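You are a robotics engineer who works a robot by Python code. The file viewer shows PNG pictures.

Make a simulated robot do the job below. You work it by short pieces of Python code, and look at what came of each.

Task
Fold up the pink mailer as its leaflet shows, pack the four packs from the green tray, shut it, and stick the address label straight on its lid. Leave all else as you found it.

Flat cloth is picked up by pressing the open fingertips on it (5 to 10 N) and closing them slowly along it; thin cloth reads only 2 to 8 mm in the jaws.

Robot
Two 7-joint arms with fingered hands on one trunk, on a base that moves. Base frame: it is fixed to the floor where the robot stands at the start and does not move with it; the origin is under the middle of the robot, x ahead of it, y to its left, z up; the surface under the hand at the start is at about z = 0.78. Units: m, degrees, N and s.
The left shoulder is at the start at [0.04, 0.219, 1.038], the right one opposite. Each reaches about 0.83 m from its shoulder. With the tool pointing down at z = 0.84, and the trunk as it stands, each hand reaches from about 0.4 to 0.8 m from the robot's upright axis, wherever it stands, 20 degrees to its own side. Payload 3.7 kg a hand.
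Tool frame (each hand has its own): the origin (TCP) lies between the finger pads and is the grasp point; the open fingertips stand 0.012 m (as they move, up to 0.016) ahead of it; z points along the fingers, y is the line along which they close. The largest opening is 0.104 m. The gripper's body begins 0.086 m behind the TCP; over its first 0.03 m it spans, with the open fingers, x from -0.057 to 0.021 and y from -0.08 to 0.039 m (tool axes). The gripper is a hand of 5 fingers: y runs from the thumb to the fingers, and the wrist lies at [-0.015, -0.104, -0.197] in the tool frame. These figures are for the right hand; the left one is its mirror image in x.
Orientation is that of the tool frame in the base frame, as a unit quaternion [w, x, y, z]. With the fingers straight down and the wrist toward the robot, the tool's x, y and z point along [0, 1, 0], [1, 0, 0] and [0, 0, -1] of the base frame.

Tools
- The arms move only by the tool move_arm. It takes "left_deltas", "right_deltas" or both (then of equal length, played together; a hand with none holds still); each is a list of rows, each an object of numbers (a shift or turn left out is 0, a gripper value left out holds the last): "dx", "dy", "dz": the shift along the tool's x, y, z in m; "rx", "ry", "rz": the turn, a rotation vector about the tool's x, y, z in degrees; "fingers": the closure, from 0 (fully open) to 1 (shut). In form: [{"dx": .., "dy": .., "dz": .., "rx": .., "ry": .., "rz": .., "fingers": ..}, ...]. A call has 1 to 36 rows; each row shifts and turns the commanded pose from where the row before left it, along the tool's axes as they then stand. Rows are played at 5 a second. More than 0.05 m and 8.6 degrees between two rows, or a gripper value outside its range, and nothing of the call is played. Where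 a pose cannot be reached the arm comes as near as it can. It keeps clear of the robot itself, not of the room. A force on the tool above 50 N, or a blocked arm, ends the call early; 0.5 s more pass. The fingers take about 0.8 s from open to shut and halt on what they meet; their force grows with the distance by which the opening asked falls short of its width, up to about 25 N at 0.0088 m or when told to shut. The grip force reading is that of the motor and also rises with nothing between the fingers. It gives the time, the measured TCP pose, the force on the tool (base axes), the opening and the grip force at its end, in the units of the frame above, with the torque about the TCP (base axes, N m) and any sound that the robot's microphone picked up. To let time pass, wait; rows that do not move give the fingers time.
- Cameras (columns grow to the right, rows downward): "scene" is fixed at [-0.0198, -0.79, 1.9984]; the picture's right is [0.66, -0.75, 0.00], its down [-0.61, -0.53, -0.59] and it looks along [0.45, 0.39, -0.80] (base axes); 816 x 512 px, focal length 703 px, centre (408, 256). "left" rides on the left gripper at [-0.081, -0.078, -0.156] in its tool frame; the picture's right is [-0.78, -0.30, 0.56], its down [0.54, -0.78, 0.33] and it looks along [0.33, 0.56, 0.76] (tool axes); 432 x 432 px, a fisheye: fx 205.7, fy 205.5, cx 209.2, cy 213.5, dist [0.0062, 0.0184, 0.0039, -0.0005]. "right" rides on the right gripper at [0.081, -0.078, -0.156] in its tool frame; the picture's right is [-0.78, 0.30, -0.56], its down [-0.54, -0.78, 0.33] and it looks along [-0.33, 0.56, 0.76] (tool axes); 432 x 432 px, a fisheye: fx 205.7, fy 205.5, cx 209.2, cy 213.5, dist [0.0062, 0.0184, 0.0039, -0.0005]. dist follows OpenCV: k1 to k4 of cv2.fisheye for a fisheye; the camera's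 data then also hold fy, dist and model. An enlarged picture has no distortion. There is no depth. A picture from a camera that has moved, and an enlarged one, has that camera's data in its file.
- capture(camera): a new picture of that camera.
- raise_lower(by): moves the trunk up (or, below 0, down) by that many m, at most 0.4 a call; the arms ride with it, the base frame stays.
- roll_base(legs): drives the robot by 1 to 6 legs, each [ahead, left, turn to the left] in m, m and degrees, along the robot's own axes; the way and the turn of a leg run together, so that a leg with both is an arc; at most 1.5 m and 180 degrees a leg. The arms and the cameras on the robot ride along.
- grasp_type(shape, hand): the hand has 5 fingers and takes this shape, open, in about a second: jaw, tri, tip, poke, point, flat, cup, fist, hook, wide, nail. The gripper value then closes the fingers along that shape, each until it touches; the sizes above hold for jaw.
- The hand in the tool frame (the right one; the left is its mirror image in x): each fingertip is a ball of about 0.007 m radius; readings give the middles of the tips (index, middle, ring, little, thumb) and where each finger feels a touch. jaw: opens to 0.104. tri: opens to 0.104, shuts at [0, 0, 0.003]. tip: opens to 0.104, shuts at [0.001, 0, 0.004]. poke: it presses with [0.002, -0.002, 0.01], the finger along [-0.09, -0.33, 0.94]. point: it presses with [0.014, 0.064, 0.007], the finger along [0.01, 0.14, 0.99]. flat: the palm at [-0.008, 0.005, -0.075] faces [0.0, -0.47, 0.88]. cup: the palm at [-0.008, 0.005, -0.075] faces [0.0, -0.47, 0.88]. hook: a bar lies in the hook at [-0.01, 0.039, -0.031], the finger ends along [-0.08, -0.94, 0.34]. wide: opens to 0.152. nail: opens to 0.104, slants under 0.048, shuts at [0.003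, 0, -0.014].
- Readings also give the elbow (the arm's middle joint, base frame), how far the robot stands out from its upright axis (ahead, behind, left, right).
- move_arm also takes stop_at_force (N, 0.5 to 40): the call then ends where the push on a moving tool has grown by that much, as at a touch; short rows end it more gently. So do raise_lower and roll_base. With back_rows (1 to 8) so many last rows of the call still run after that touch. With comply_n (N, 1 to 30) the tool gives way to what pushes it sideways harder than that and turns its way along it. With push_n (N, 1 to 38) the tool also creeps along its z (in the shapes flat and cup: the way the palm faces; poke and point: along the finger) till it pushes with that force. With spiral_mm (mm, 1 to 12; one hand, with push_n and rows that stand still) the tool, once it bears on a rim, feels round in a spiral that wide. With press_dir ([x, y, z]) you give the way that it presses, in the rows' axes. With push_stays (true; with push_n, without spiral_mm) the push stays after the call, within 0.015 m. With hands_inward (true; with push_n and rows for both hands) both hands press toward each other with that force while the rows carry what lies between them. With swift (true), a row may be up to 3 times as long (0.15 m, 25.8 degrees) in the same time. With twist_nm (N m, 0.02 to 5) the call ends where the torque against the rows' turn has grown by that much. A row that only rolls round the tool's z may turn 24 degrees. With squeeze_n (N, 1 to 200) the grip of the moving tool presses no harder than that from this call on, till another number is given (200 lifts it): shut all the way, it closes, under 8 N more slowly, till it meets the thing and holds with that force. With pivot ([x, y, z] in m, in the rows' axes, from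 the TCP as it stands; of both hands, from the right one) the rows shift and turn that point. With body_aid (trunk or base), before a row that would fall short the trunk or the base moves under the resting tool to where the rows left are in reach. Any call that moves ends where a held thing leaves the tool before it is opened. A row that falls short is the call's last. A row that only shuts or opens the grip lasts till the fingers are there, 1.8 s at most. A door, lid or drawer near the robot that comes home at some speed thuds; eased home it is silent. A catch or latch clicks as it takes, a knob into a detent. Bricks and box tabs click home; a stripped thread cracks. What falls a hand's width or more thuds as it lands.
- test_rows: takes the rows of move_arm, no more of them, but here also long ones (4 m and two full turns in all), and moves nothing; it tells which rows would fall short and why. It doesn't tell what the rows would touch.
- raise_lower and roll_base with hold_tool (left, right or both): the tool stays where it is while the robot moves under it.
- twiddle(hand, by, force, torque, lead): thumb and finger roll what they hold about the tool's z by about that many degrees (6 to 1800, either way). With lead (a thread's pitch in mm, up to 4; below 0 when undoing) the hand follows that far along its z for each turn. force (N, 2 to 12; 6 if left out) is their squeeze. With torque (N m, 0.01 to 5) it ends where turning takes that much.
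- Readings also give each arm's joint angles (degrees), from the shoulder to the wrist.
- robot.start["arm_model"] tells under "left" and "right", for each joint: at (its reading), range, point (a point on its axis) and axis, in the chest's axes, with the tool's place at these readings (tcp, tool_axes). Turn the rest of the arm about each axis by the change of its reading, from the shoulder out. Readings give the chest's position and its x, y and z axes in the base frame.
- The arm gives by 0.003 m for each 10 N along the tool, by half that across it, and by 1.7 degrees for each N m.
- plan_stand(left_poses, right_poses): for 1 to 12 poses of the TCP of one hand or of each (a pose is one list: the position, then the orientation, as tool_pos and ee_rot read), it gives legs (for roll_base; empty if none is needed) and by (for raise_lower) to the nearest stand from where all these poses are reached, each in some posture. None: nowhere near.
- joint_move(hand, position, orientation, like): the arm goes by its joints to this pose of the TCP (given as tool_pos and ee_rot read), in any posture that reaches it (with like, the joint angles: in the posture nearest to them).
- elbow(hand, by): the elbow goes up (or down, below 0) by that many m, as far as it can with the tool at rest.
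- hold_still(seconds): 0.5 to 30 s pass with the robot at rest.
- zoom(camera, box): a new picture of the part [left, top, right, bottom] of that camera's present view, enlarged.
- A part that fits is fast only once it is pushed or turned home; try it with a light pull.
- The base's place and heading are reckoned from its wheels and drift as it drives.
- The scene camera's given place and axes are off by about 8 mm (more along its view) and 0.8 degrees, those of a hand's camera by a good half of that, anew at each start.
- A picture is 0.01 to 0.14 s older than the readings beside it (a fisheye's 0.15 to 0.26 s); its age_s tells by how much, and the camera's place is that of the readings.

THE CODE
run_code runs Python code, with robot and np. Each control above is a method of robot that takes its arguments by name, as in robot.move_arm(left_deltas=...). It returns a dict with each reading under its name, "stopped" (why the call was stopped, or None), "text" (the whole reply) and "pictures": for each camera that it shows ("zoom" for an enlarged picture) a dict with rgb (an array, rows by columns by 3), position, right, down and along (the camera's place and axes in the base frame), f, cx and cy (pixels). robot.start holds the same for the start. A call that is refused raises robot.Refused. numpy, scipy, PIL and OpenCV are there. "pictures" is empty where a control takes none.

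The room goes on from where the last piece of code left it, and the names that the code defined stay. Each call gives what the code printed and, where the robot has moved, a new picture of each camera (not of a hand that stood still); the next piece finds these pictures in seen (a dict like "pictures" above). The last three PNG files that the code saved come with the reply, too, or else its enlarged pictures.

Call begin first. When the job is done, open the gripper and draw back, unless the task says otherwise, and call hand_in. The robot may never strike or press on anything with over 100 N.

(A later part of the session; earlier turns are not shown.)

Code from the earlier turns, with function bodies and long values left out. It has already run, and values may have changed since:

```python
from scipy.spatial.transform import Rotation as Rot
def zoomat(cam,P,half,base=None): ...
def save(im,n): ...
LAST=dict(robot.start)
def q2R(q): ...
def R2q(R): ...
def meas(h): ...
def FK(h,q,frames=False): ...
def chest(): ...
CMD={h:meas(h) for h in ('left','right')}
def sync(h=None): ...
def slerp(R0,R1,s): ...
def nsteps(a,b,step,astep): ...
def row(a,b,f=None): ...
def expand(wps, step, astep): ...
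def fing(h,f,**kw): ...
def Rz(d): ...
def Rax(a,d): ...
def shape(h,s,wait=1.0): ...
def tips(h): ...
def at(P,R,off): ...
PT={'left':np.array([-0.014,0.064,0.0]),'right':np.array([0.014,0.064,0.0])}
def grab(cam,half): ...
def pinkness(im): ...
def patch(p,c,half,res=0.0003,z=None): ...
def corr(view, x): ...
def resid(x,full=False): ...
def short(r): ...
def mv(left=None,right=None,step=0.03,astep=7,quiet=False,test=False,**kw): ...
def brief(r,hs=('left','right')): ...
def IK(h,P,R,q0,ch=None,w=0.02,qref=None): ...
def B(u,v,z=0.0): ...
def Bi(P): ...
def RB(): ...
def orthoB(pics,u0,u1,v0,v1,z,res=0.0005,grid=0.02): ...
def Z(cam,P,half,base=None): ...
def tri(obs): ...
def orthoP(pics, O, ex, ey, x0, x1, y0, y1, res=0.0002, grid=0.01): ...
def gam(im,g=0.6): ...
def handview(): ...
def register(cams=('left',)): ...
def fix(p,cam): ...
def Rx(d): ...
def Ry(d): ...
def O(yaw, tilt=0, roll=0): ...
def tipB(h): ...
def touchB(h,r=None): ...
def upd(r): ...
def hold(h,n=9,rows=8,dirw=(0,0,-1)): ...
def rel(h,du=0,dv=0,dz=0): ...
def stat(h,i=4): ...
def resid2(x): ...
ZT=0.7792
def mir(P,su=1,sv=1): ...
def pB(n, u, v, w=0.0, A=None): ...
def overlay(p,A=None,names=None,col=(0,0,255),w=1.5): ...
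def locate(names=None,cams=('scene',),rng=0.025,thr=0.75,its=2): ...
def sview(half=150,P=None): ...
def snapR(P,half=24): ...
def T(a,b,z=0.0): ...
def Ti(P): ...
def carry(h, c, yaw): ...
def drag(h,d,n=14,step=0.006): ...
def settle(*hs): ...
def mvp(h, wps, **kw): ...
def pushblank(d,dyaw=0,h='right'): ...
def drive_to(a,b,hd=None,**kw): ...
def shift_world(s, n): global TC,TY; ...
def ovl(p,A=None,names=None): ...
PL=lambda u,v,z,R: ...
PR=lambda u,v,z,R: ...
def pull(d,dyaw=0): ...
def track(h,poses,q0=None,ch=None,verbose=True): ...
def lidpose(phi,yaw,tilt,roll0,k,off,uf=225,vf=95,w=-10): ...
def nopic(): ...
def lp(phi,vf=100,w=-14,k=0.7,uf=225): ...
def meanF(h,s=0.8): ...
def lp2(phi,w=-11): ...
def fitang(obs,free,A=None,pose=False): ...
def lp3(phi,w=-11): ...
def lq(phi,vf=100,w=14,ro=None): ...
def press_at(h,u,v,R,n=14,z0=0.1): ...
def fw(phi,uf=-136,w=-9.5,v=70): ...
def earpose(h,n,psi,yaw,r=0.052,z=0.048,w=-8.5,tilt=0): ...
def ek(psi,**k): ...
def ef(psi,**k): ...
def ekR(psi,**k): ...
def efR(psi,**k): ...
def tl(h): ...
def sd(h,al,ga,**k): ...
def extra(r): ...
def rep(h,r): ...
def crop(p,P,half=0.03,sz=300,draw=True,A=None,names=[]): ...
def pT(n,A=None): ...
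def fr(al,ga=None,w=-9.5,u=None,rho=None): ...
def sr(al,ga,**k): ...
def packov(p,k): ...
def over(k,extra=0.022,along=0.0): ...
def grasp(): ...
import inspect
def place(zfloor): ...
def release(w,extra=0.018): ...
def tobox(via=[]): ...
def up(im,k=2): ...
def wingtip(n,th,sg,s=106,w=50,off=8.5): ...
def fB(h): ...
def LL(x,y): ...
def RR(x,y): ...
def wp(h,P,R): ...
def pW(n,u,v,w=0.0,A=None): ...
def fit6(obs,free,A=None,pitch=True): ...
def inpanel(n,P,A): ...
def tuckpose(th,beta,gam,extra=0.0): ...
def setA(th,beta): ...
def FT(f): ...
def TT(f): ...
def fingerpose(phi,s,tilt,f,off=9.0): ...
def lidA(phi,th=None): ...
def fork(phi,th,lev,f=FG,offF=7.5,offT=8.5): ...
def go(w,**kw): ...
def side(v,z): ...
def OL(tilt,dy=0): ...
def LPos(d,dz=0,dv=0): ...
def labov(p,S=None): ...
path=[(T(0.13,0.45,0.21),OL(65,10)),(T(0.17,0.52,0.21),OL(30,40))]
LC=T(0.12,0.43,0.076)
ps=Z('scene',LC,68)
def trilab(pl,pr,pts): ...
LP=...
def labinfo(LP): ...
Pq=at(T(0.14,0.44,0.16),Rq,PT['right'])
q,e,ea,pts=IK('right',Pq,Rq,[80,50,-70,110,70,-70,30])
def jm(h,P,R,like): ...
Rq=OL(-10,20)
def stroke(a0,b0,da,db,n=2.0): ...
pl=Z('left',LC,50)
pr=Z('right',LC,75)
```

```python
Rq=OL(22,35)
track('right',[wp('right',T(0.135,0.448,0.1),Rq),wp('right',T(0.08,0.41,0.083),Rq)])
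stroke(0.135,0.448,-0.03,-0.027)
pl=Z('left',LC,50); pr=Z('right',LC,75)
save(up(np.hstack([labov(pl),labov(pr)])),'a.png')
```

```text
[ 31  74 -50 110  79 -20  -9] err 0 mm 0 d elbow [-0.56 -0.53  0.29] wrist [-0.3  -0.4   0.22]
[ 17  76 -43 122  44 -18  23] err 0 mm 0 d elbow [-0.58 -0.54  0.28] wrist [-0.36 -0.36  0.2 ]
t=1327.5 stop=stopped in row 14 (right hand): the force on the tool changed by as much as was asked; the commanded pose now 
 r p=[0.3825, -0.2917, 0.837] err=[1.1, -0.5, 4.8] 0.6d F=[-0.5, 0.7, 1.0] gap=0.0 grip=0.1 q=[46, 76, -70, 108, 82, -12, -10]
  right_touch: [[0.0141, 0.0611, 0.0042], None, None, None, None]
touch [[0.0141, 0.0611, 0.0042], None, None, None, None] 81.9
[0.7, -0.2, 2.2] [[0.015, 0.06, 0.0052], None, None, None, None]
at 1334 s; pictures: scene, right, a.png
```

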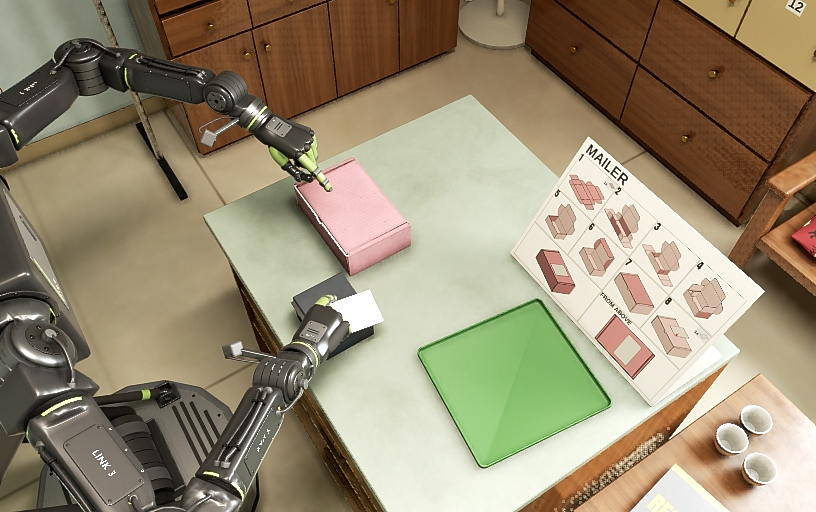

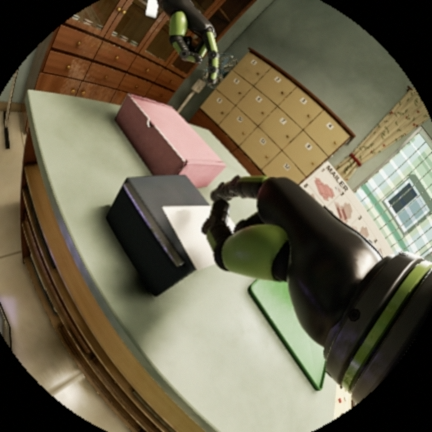

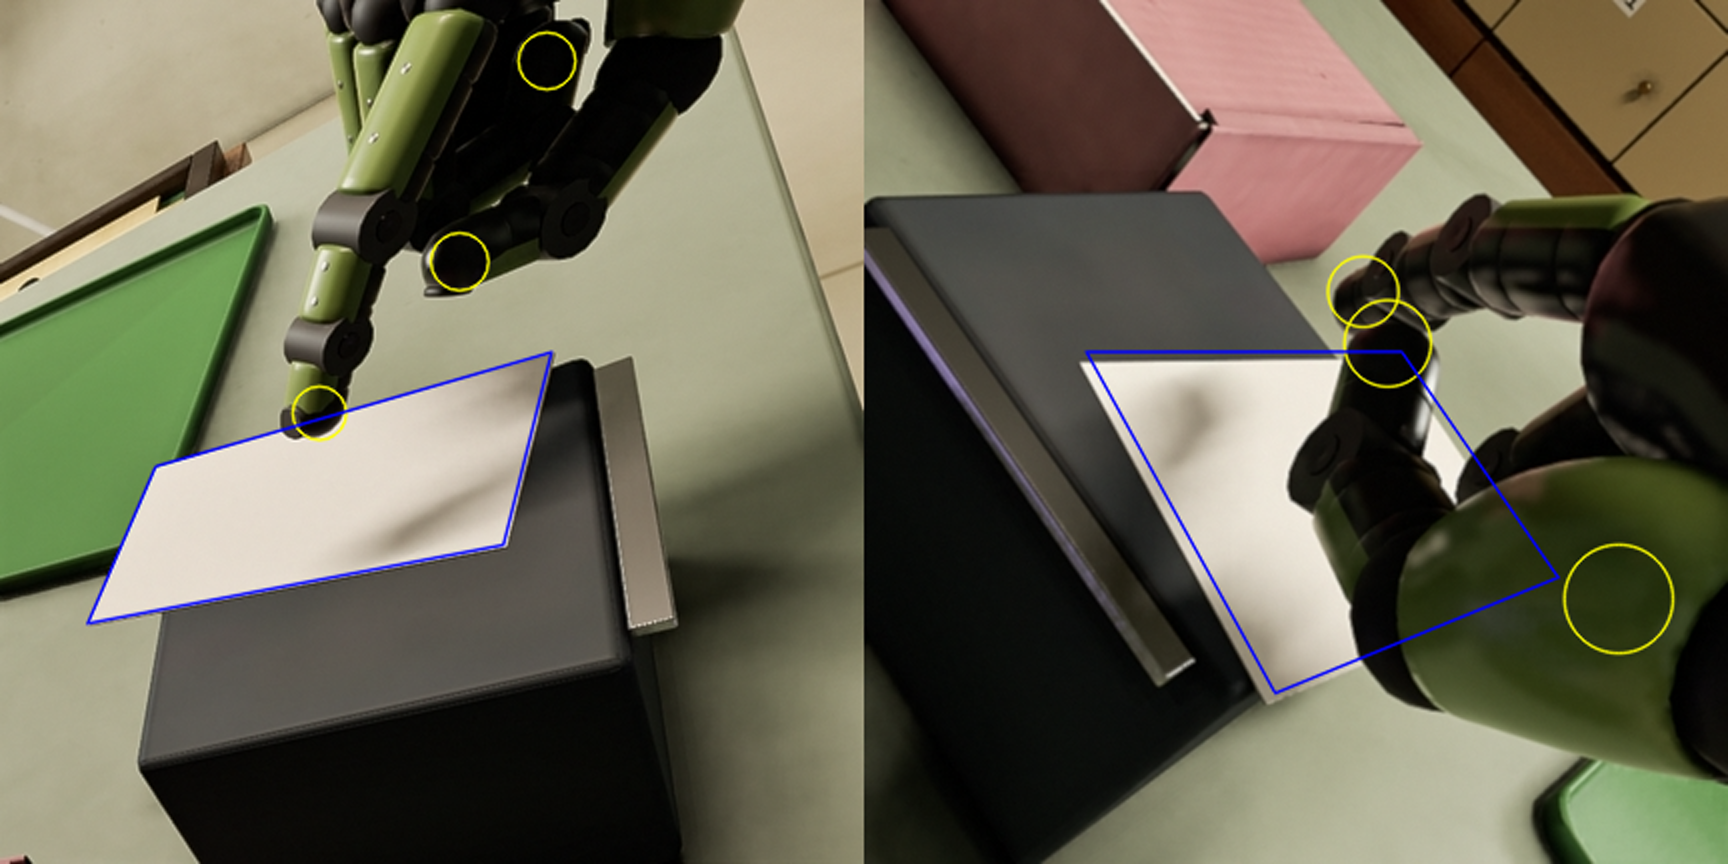

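```python
r=mv(right=[wp('right',T(0.17,0.52,0.17),OL(0,10))],quiet=True)
shape('right','jaw',1.0)
Rs=OL(0,-4.3); fs=0.38
def side2(b,z): return (at(T(0.117,b,z),Rs,np.array([0.003,0,0.003])),Rs,fs)
track('right',[side2(0.52,0.12)[:2],side2(0.478,0.074)[:2]])
r=mvp('right',[side2(0.52,0.13),side2(0.515,0.0735)],step=0.02)
print([np.round(Ti(t)*1000,1).tolist()+[round((t[2]-ZT)*1000,1)] for t in tips('right')])
r=mv(right=[side2(0.478,0.0735)],step=0.002,stop_at_force=1.5,quiet=True); print(fB('right'),LAST.get('right_touch'))
pl=Z('left',LC,50); pr=Z('right',LC,75)
save(up(np.hstack([labov(pl),labov(pr)])),'a.png')
```

```text
[ 58  64 -58 111  50 -72  50] err 0 mm 0 d elbow [-0.48 -0.51  0.29] wrist [-0.25 -0.33  0.32]
[ 53  57 -61 111  41 -72  56] err 0 mm 0 d elbow [-0.46 -0.49  0.26] wrist [-0.25 -0.28  0.27]
[[156.0, 516.2, np.float64(72.0)], [155.5, 533.4, np.float64(72.4)], [154.6, 550.3, np.float64(77.0)], [156.2, 564.2, np.float64(89.5)], [76.8, 516.0, np.float64(72.9)]]
[0.7, 0.7, 0.2] None
at 1344 s; pictures: scene, right, a.png
```

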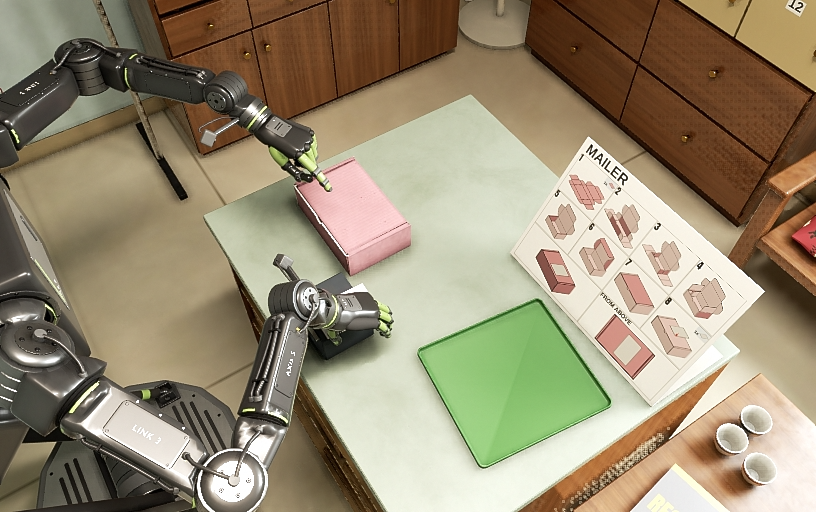

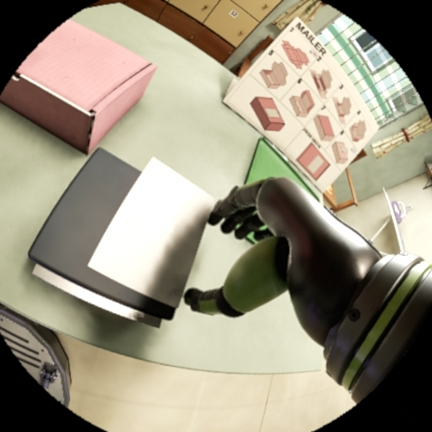

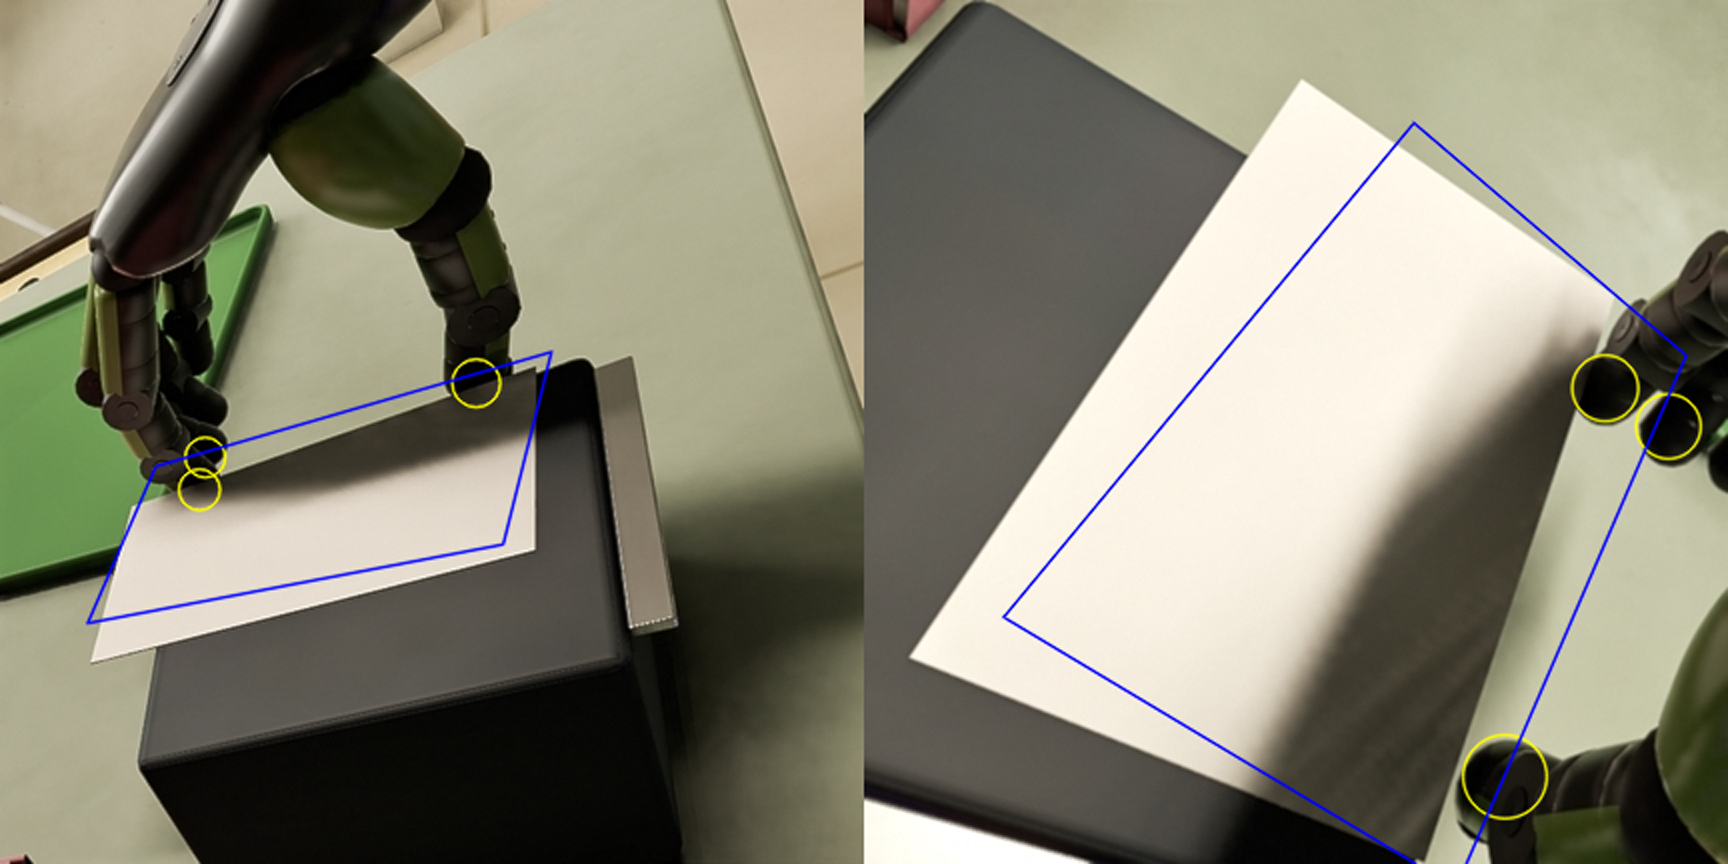

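```python
LP=trilab(pl,pr,{'NL':((535,549),(909,657)),'FR':((132,508),(1614,298)),'FL':((90,663),(1302,80))})
LP['NR']=LP['NL']+LP['FR']-LP['FL']; labinfo(LP)
cb=np.mean([Ti(LP[k])[1] for k in('NL','NR','FR','FL')])
r=mv(right=[side2(0.49,0.0735),side2(0.495,0.115)],step=0.008,quiet=True)
Rn=OL(-12,0); fn=0.1
def FTr(f): return np.array([-0.0025,0.0593-0.052*f,0.004])
def far(a,b,z): return (at(T(a,b,z),Rn,FTr(fn)),Rn,fn)
# feel the top on the free left strip with the middle finger
r=mvp('right',[far(0.14,0.364,0.115),far(0.14,0.364,0.095)],step=0.02)
r=mv(right=[rel('right',0,0,-0.016)],step=0.001,stop_at_force=1.5,quiet=True); print(LAST.get('right_touch'),np.round((tips('right')[:,2]-ZT)*1000,1),fB('right'))
zc=(CMD['right'][0]+CMD['right'][1]@FTr(fn))[2]-ZT; print(zc,cb)
r=mvp('right',[far(0.14,0.364,0.11),far(0.205,cb,0.11),far(0.2,cb,zc)],step=0.015)
print([np.round(Ti(t)*1000,1).tolist()+[round(float(t[2]-ZT)*1000,1)] for t in tips('right')])
pl=Z('left',T(0.16,0.43,0.076),40); pr=Z('right',T(0.15,0.43,0.076),65)
save(up(np.hstack([labov(pl),labov(pr)])),'a.png')
```

```text
NL [ 65.3 391. ] 78.0 [0.9 0.9]
FR [175.4 473. ] 76.4 [1.2 1.2]
FL [179.1 397. ] 77.2 [1.1 1.1]
len 0.114 wid 0.076 yaw -17.95 -17.69 centre [0.1204 0.432 ] pitch 0.4 roll 0.6
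t=1353.8 stop=stopped in row 14 (right hand): the force on the tool changed by as much as was asked; the commanded pose now 
 r p=[0.4091, -0.1601, 0.8775] err=[-0.2, 1.8, 4.1] 0.2d F=[0.4, -0.8, 0.6] gap=0.0921 grip=0.1 q=[62, 39, -63, 110, 49, -92, 60]
  right_touch: [None, [-0.0073, 0.0558, 0.012], None, None, None]
[None, [-0.0073, 0.0558, 0.012], None, None, None] [ 83.9  83.6  86.5 103.3 106.2] [0.6, -0.7, 0.6]
0.08322712005355859 0.431968292963541
[[199.5, 422.8, 82.7], [199.6, 440.6, 82.5], [200.3, 457.9, 85.3], [202.4, 472.4, 102.3], [93.1, 428.7, 105.1]]
at 1357 s; pictures: scene, right, a.png
```

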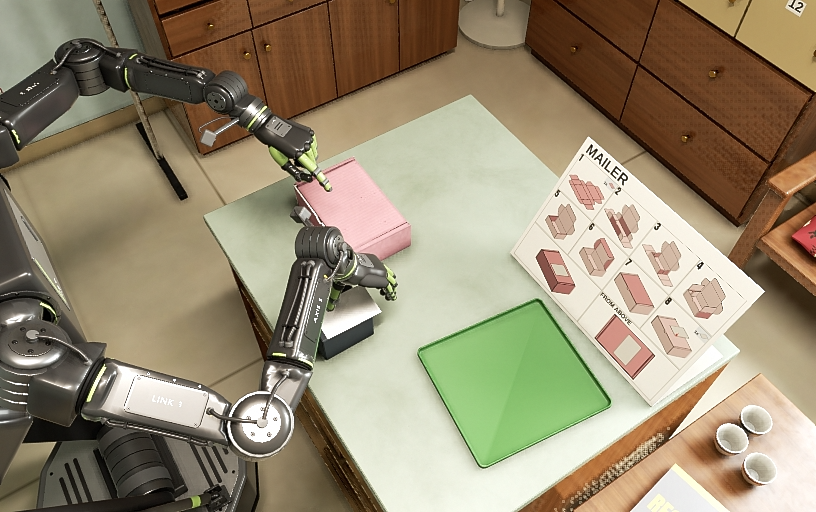

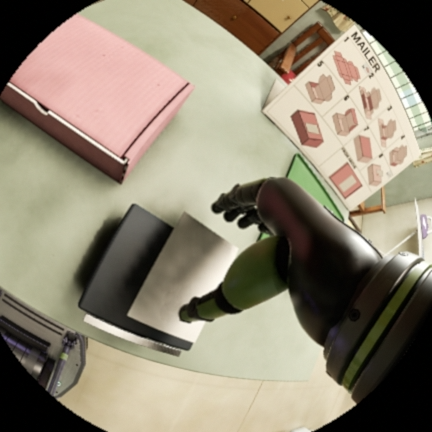

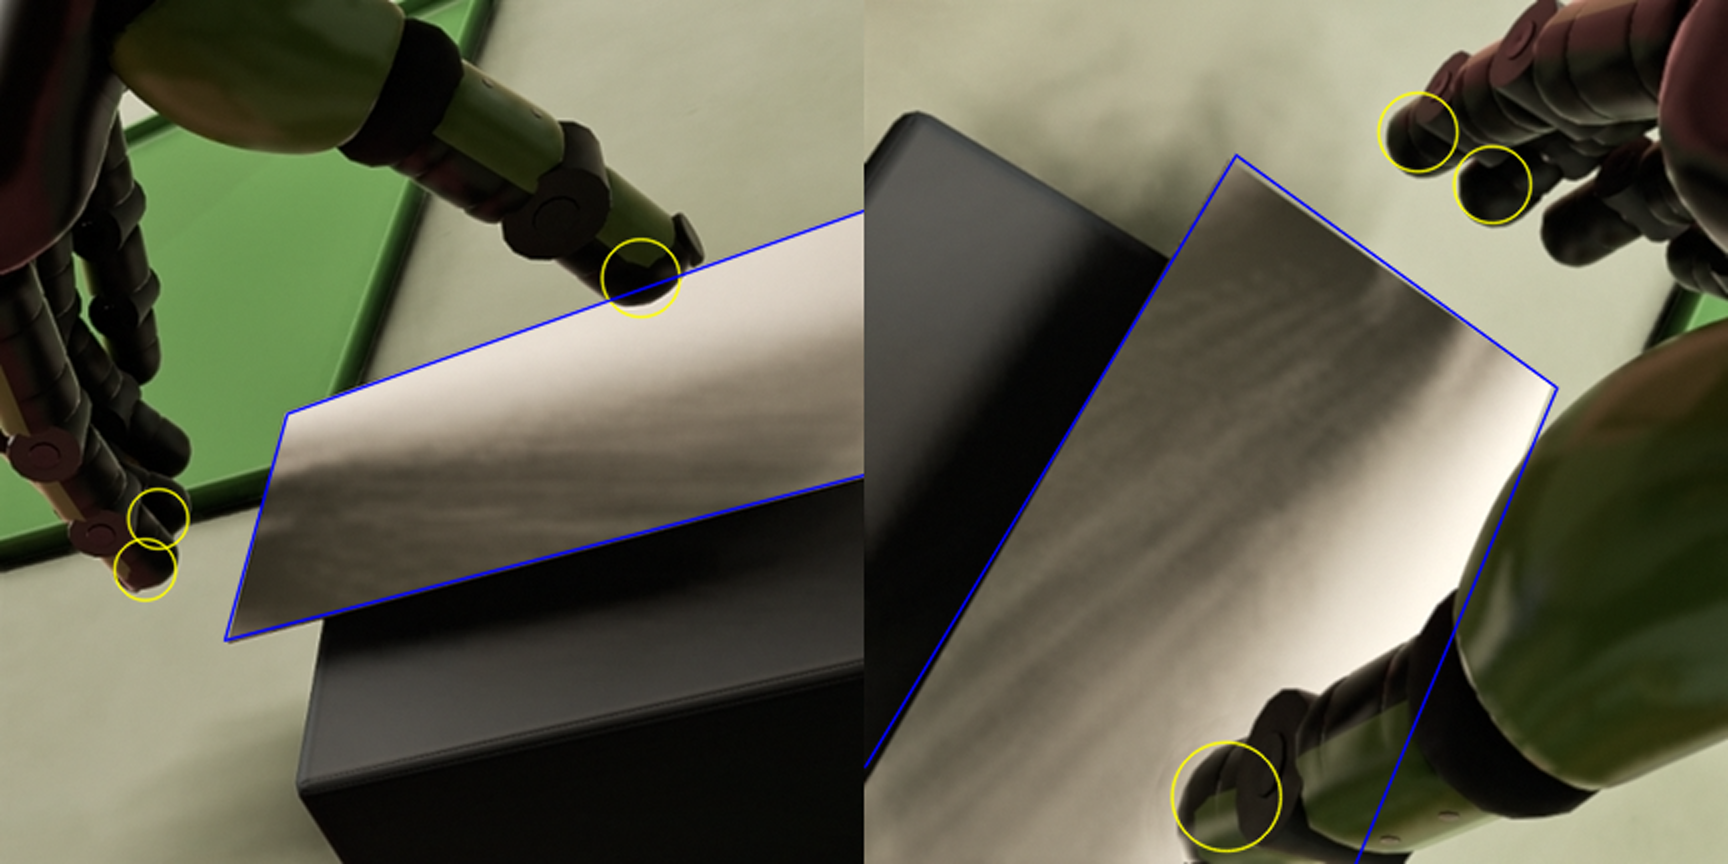

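```python
zr=zc+0.0003
r=mv(right=[far(0.168,cb,zc-0.001)],step=0.002,stop_at_force=2.0,quiet=True); print(fB('right'),LAST.get('right_touch'))
pl0=Z('left',T(0.13,0.43,0.076),45)
r=mv(right=[far(0.166,cb,zr),far(0.150,cb,zr)],step=0.0015,stop_at_force=2.5,quiet=True); print(fB('right'),LAST.get('right_touch'),np.round((tips('right')[:2,2]-ZT)*1000,1))
pl=Z('left',T(0.13,0.43,0.076),45); pr=Z('right',T(0.12,0.43,0.076),75)
save(up(np.hstack([labov(pl),labov(pr)])),'a.png'); save(labov(pl0),'b.png')
```

```text
[-0.2, -0.6, 0.6] None
[0.1, -0.4, -0.1] [None, [-0.0061, 0.0563, 0.0115], None, None, None] [84.9 84.6]
at 1364 s; pictures: scene, right, a.png, b.png
```

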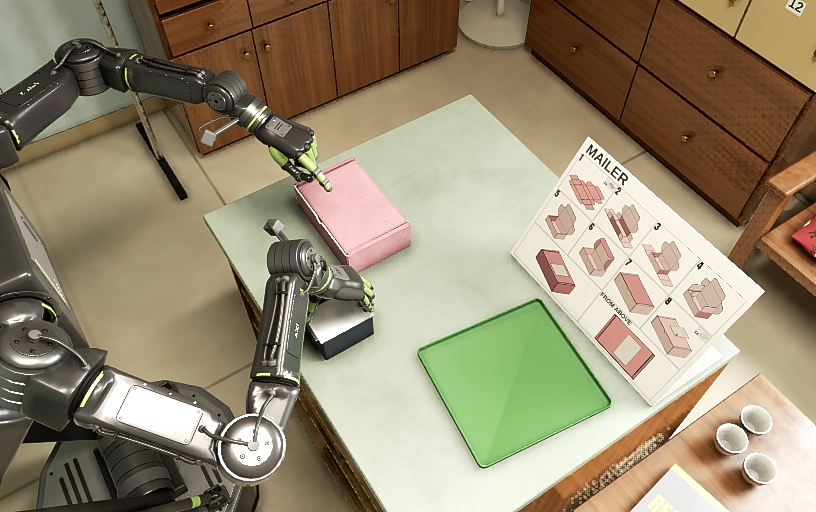

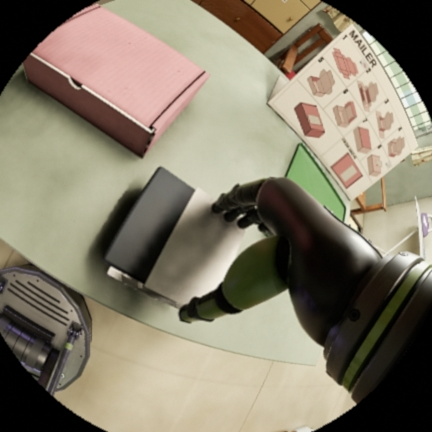

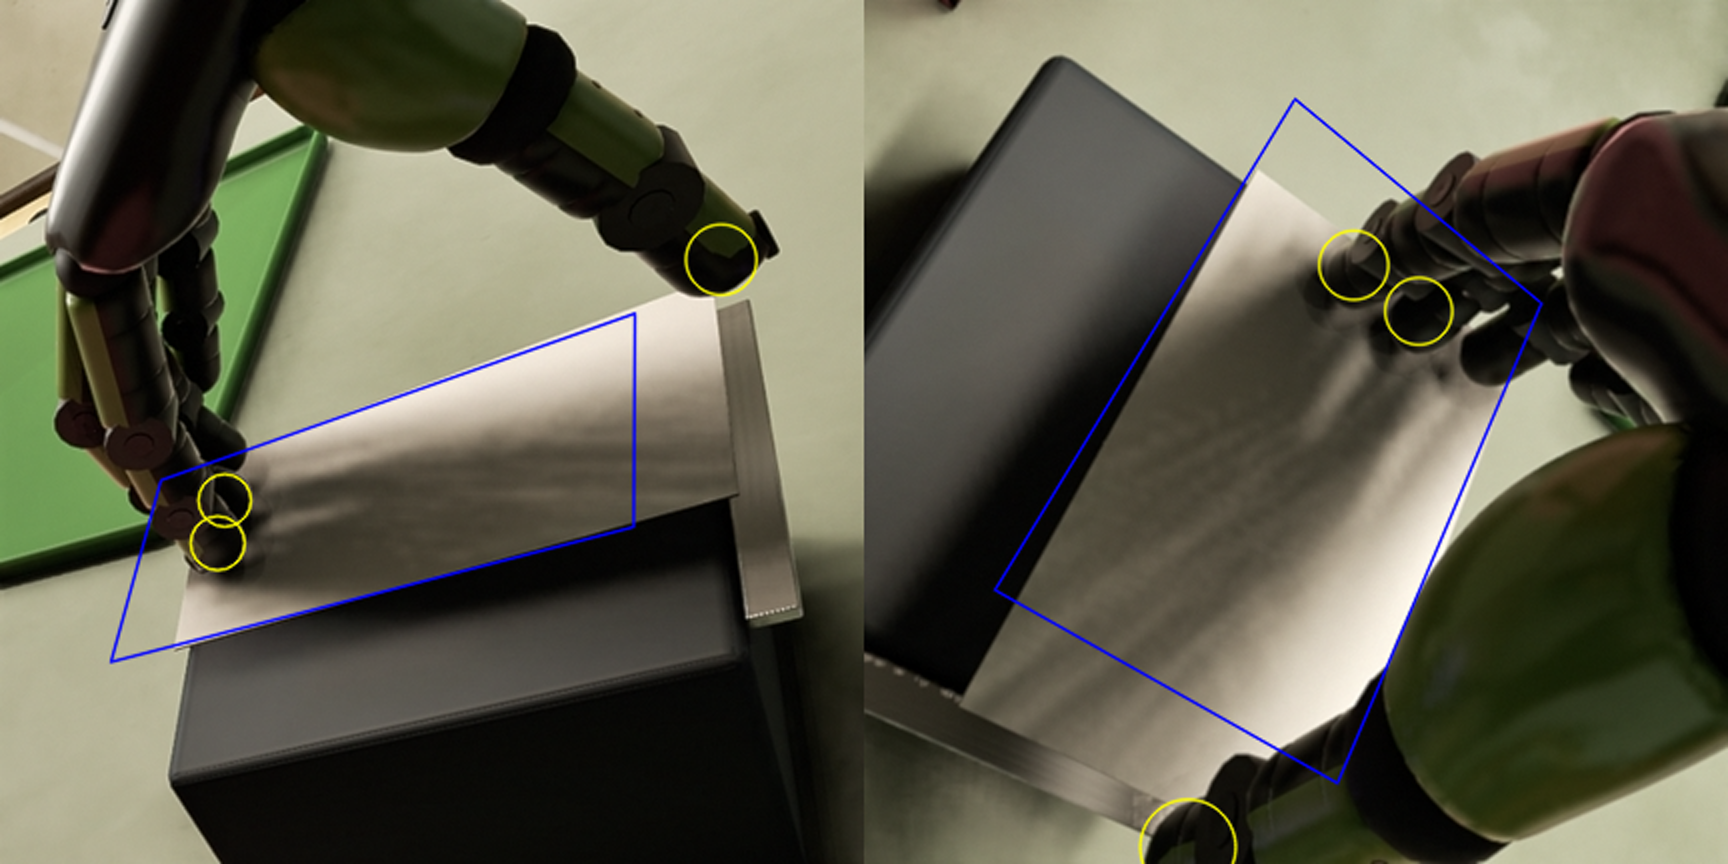

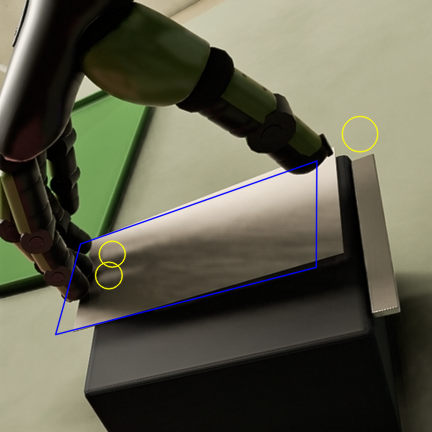

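```python
r=mv(right=[rel('right',0,0,0.008)],step=0.004,quiet=True)
r=mvp('right',[far(0.178,cb,0.092),far(0.178,cb,zc-0.0012)],step=0.01)
zz=(tips('right')[:2,2].mean()-ZT); print(zz)
dz=0.0820-zz
for a_ in (0.168,0.160,0.152):
    r=mv(right=[(far(a_,cb,zc-0.0012)[0]+[0,0,dz],None)],step=0.0015,stop_at_force=3.5,quiet=True); print(a_,fB('right'),LAST.get('right_touch'),np.round((tips('right')[:2,2]-ZT)*1000,1),np.round(Ti(tips('right')[0])*1000,1))
    if r['bad']: break
pl=Z('left',T(0.13,0.43,0.076),45); pr=Z('right',T(0.12,0.43,0.076),75)
save(up(np.hstack([labov(pl),labov(pr)])),'a.png')
```

```text
0.08325241762567714
0.168 [-0.1, -0.1, 0.1] None [80.6 80.3] [167.3 423.6]
t=1370.9 stop=stopped in row 6 (right hand): the force on the tool changed by as much as was asked; the commanded pose now l
 r p=[0.4132, -0.2342, 0.8768] err=[2.1, -1.4, 1.7] 0.6d F=[2.1, 0.1, 3.5] gap=0.0932 grip=0.1 q=[60, 47, -60, 106, 52, -86, 50]
  right_touch: [[0.006, 0.053, 0.0114], [-0.0118, 0.0541, 0.0113], None, None, None]
0.16 [2.0, 0.6, 3.5] [[0.006, 0.053, 0.0114], [-0.0118, 0.0541, 0.0113], None, None, None] [81.8 83.3] [159.7 424.9]
at 1371 s; pictures: scene, right, a.png
```

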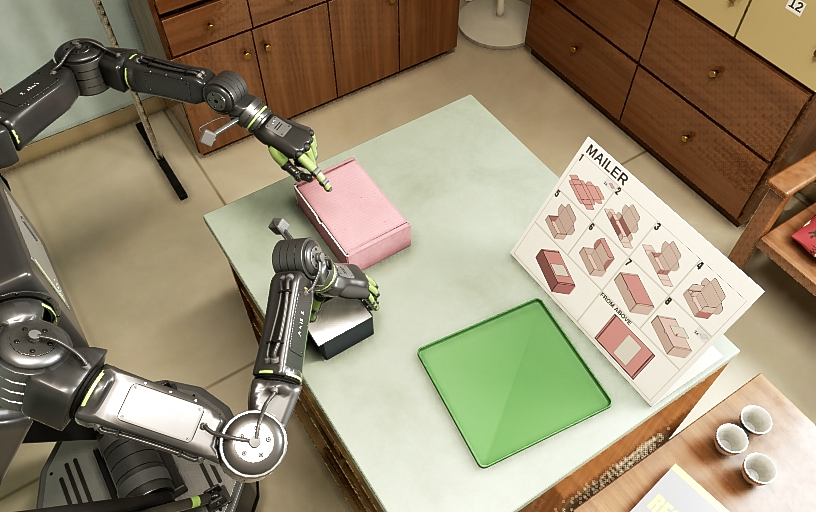

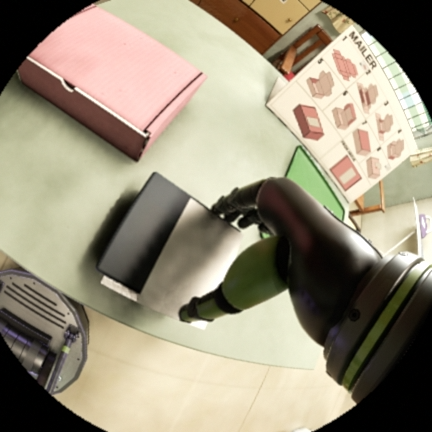

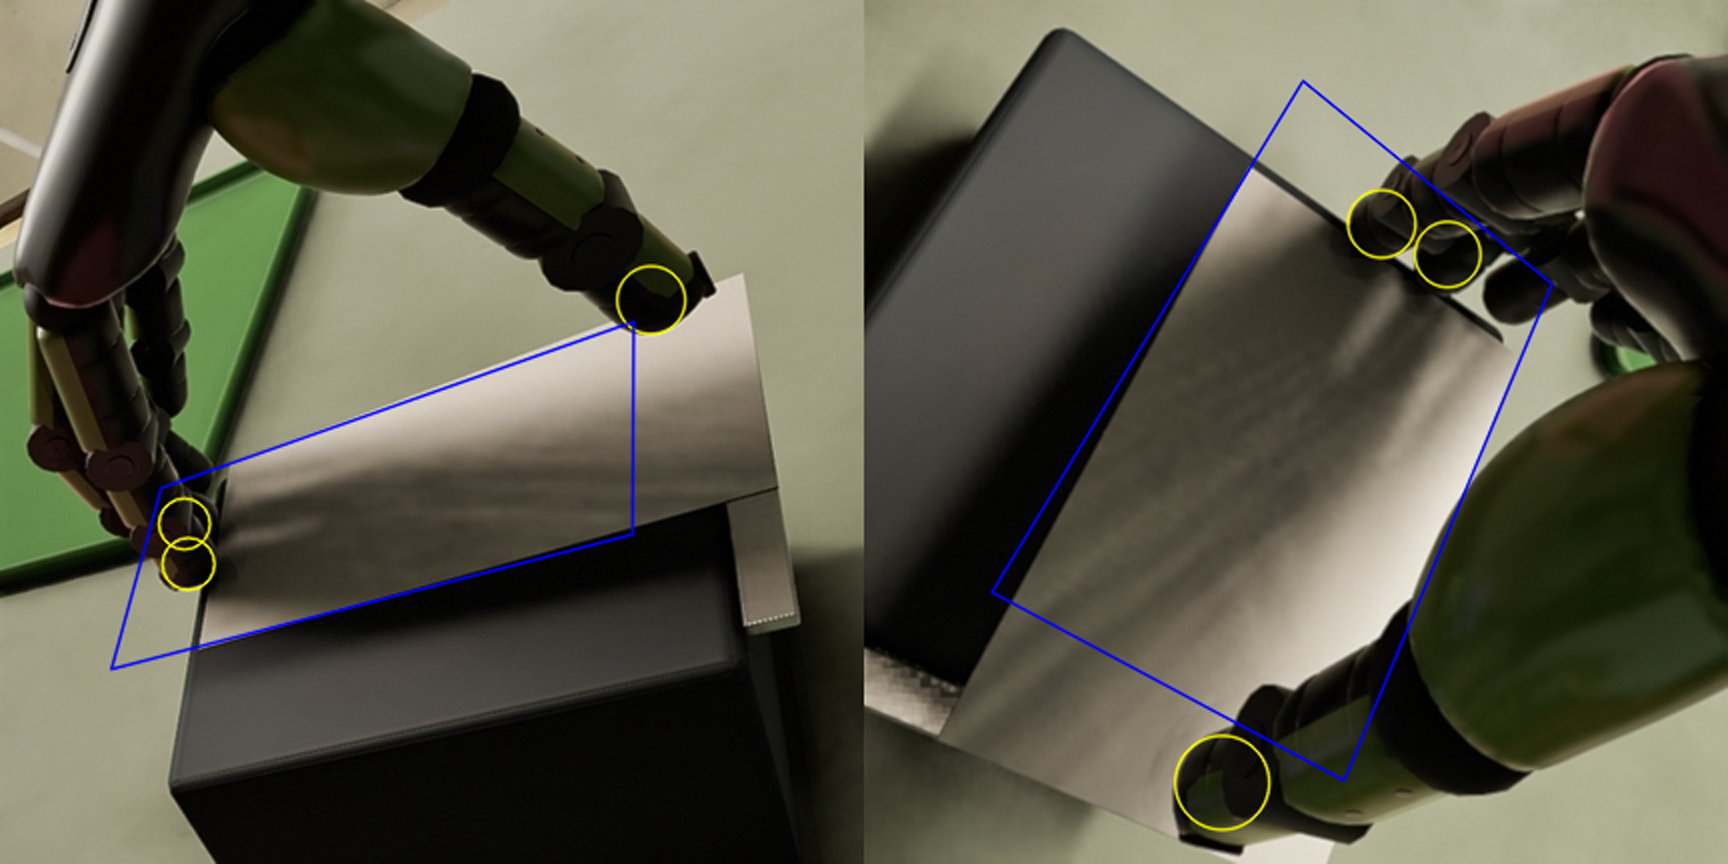

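```python
def pull(d,n=2.0):
    dd=T(-d,0)-T(0,0)
    r=mv(right=[(CMD['right'][0]+dd,None),(None,None)],step=0.0012,push_n=n,press_dir=[float(x) for x in CMD['right'][1].T@np.array([0,0,-1.0])],quiet=True)
    print(fB('right'),LAST.get('right_touch'),np.round((tips('right')[:2,2]-ZT)*1000,1),np.round(Ti(tips('right')[0])*1000,1))
pull(0.012)
pl=Z('left',T(0.10,0.43,0.076),48); pr=Z('right',T(0.11,0.43,0.076),75)
save(up(np.hstack([labov(pl),labov(pr)])),'a.png')
```

```text
[10.1, 0.2, 1.4] [None, [-0.0122, 0.0619, 0.0092], None, None, None] [82.8 82.4] [155.6 423.1]
at 1374 s; pictures: scene, right, a.png
```

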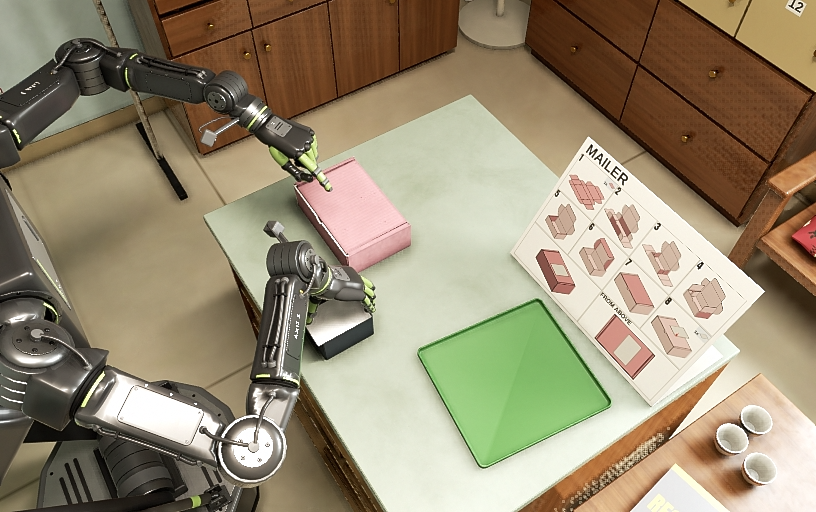

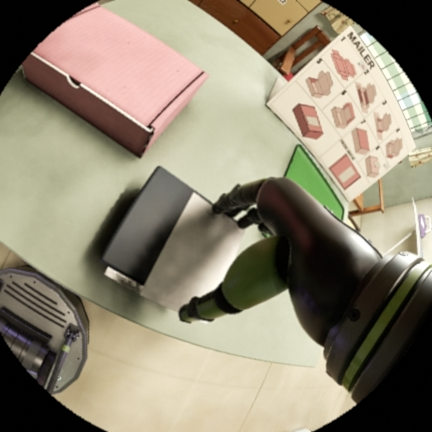

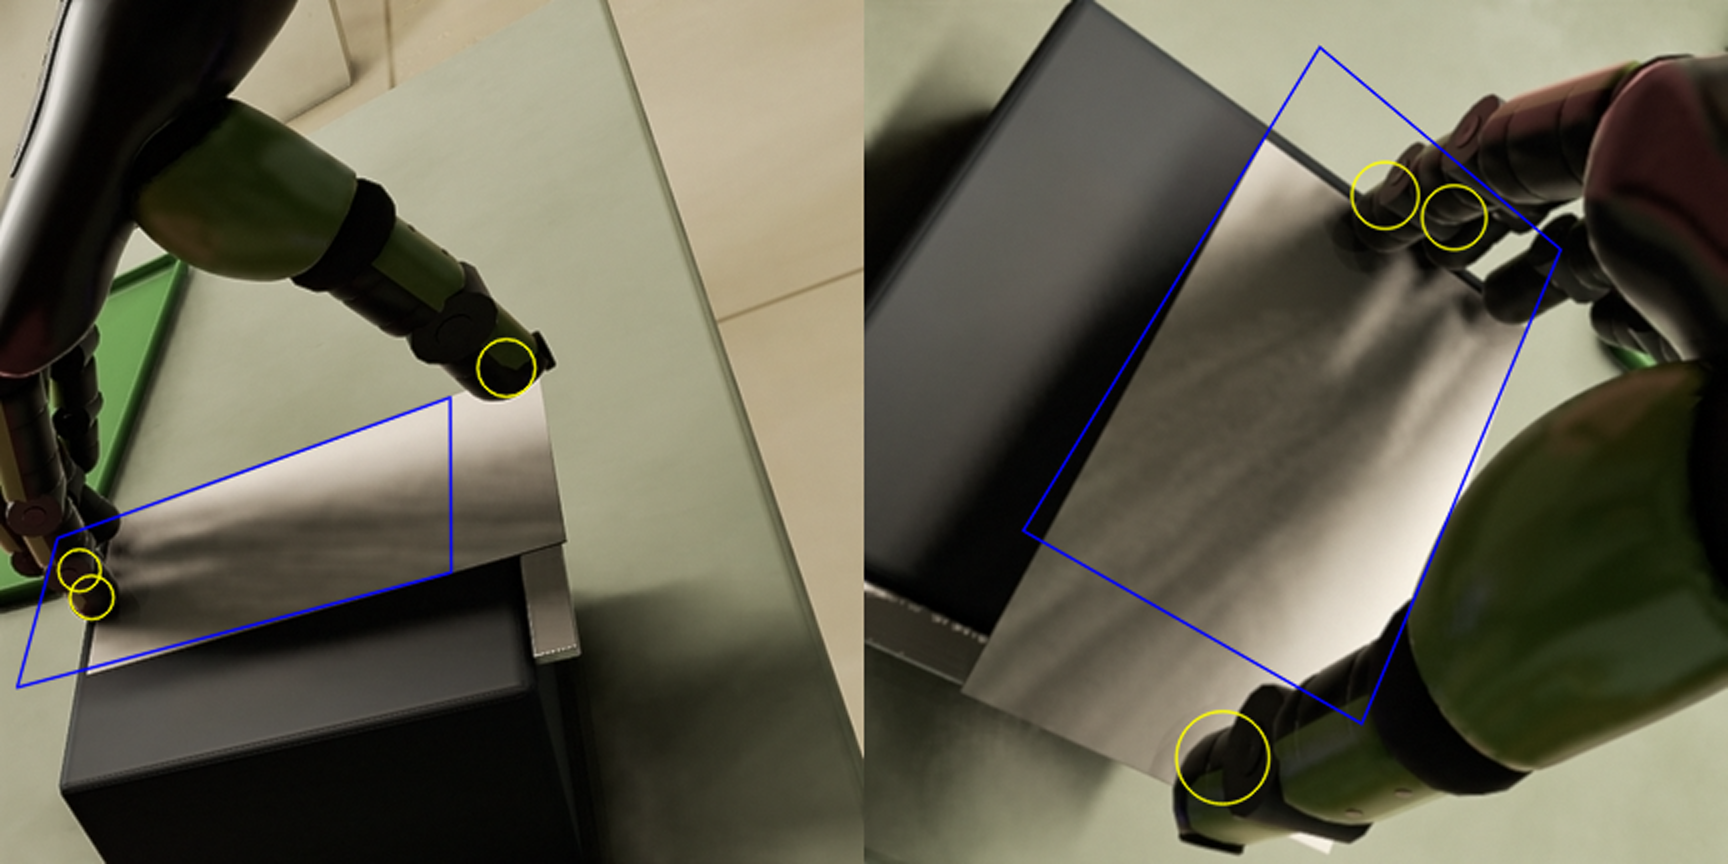

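```python
sync('right')
r=mv(right=[(CMD['right'][0]+(T(0.016,0)-T(0,0)),None)],step=0.003,quiet=True); print(fB('right'))
r=mv(right=[rel('right',0,0,0.03),rel('right',0,0,0.07)],step=0.015,quiet=True)
shape('right','point',1.0)
Rq=OL(25,0)
track('right',[wp('right',T(0.165,cb,0.1),Rq),wp('right',T(0.13,cb,0.083),Rq)])
r=mvp('right',[wp('right',T(0.17,cb,0.13),Rq),wp('right',T(0.1625,cb,0.092),Rq)],step=0.02); brief(r,('right',))
r=mv(right=[rel('right',0,0,-0.014)],step=0.001,stop_at_force=1.5,quiet=True); print('touch',LAST.get('right_touch'),round((tips('right')[0][2]-ZT)*1000,1),np.round(Ti(tips('right')[0])*1000,1),fB('right'))
pl=Z('left',T(0.12,0.43,0.076),42); pr=Z('right',T(0.13,0.43,0.076),60)
save(up(np.hstack([labov(pl),labov(pr)])),'a.png')
```

```text
[3.9, -1.8, 1.2]
[ 21  52 -41 124   1 -62  62] err 0 mm 0 d elbow [-0.53 -0.47  0.18] wrist [-0.34 -0.26  0.21]
[  8  50 -33 129  -4 -61  59] err 0 mm 0 d elbow [-0.57 -0.47  0.15] wrist [-0.37 -0.26  0.19]
t=1382.4 stop=
 r p=[0.4035, -0.2479, 0.843] err=[-0.0, -0.1, -1.2] 0.3d F=[0.8, -0.5, 0.1] gap=0.0 grip=0.0 q=[36, 59, -61, 124, -1, -62, 76]
t=1385.3 stop=stopped in row 12 (right hand): the force on the tool changed by as much as was asked; the commanded pose now 
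 r p=[0.4044, -0.2488, 0.8352] err=[0.9, -1.0, 5.0] 0.2d F=[-0.4, 0.2, 0.5] gap=0.0 grip=0.0 q=[35, 59, -61, 123, -2, -61, 77]
  right_touch: [None, None, None, None, [0.0166, 0.0046, -0.0191]]
touch [None, None, None, None, [0.0166, 0.0046, -0.0191]] 82.2 [161.8 431.8] [-0.4, 0.1, 0.5]
at 1385 s; pictures: scene, right, a.png
```

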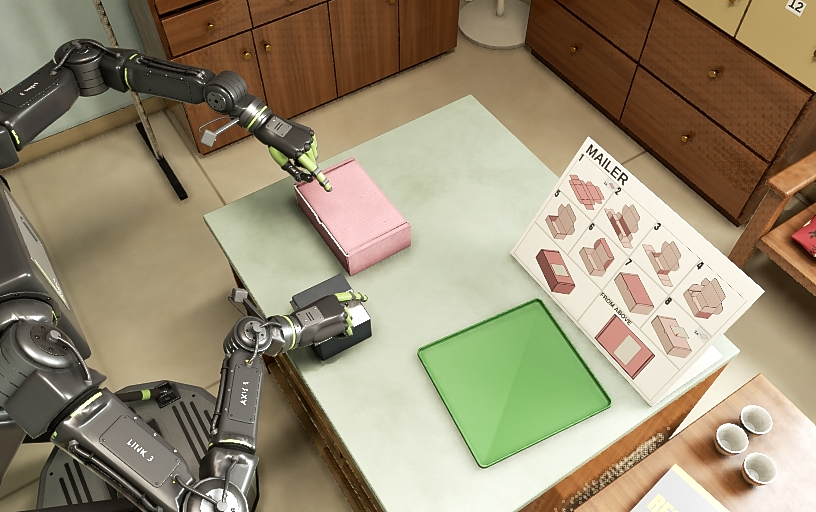

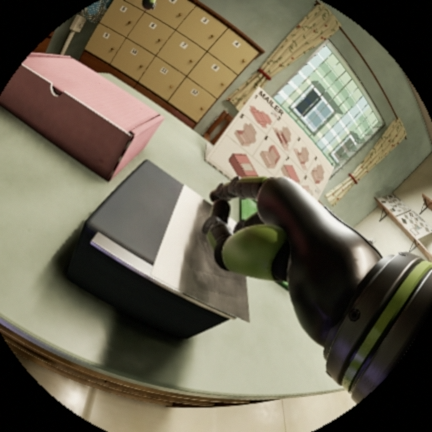

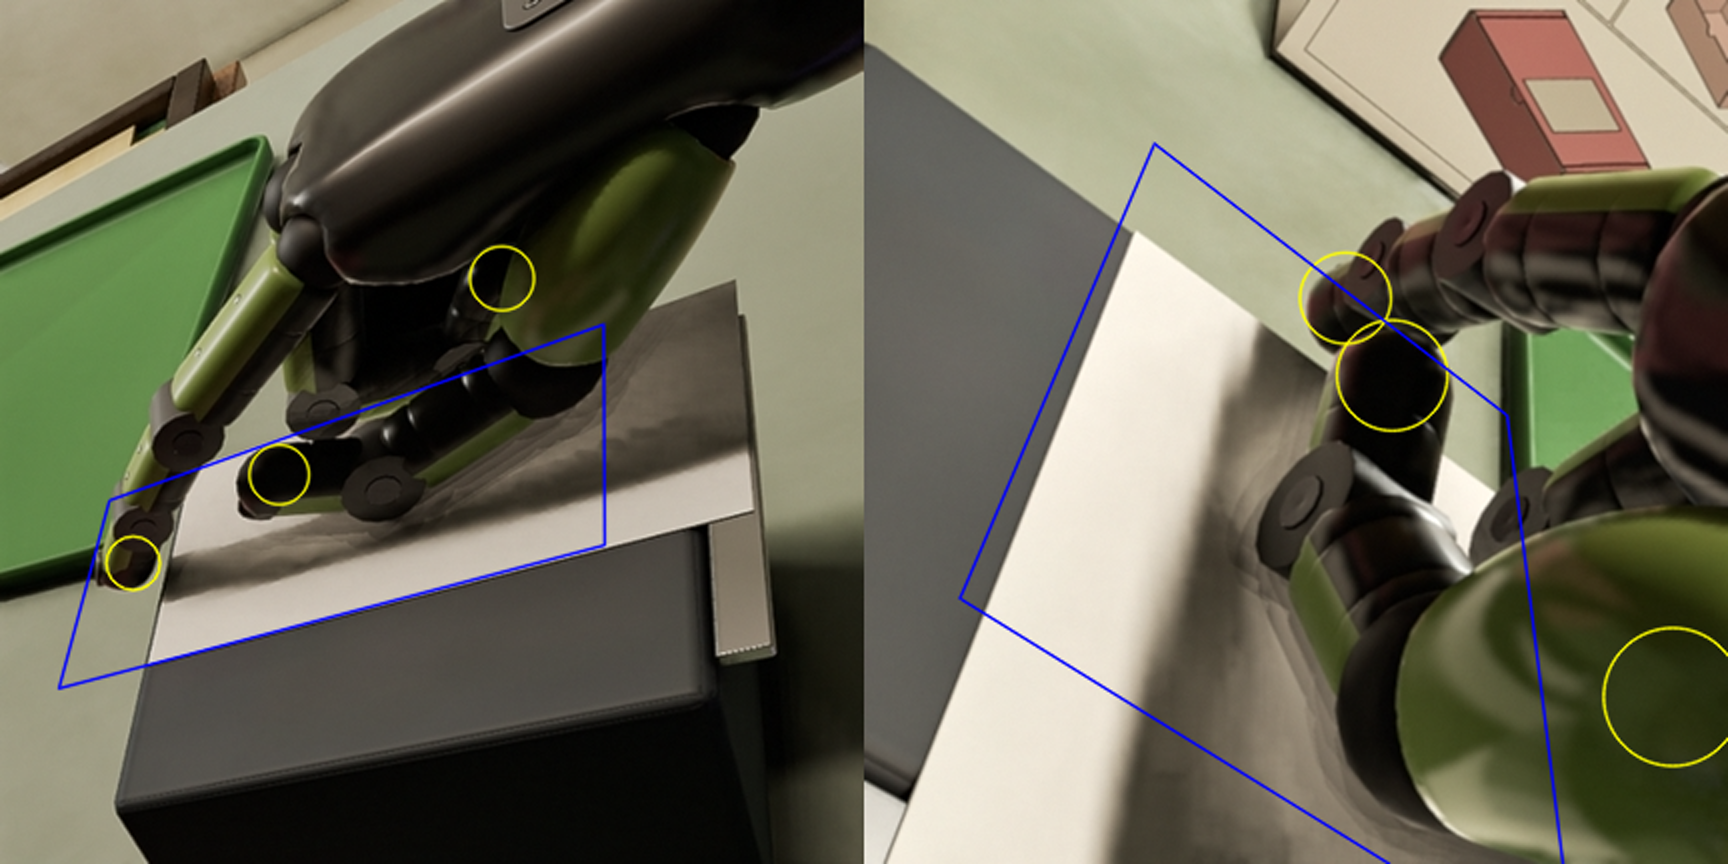

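```python
Rq=OL(14,0)
r=mvp('right',[rel('right',0,0,0.012),wp('right',T(0.1615,cb,0.094),Rq),wp('right',T(0.1615,cb,0.089),Rq)],step=0.008)
r=mv(right=[rel('right',0,0,-0.010)],step=0.0008,stop_at_force=1.3,quiet=True); print('touch',LAST.get('right_touch'),round((tips('right')[0][2]-ZT)*1000,1),np.round(Ti(tips('right')[0])*1000,1),fB('right'))
if tips('right')[0][2]-ZT>0.0795:
    pull(0.012,1.5)
pl=Z('left',T(0.10,0.43,0.076),46); pr=Z('right',T(0.11,0.43,0.076),75)
save(up(np.hstack([labov(pl),labov(pr)])),'a.png')
```

```text
touch [[0.014, 0.0596, 0.0039], None, None, None, None] 80.3 [159.1 431.5] [-0.6, 0.8, 0.7]
[1.1, 0.3, 2.2] [[0.0138, 0.0603, 0.0054], None, None, None, None] [ 79.3 117.4] [146.2 431.6]
at 1393 s; pictures: scene, right, a.png
```

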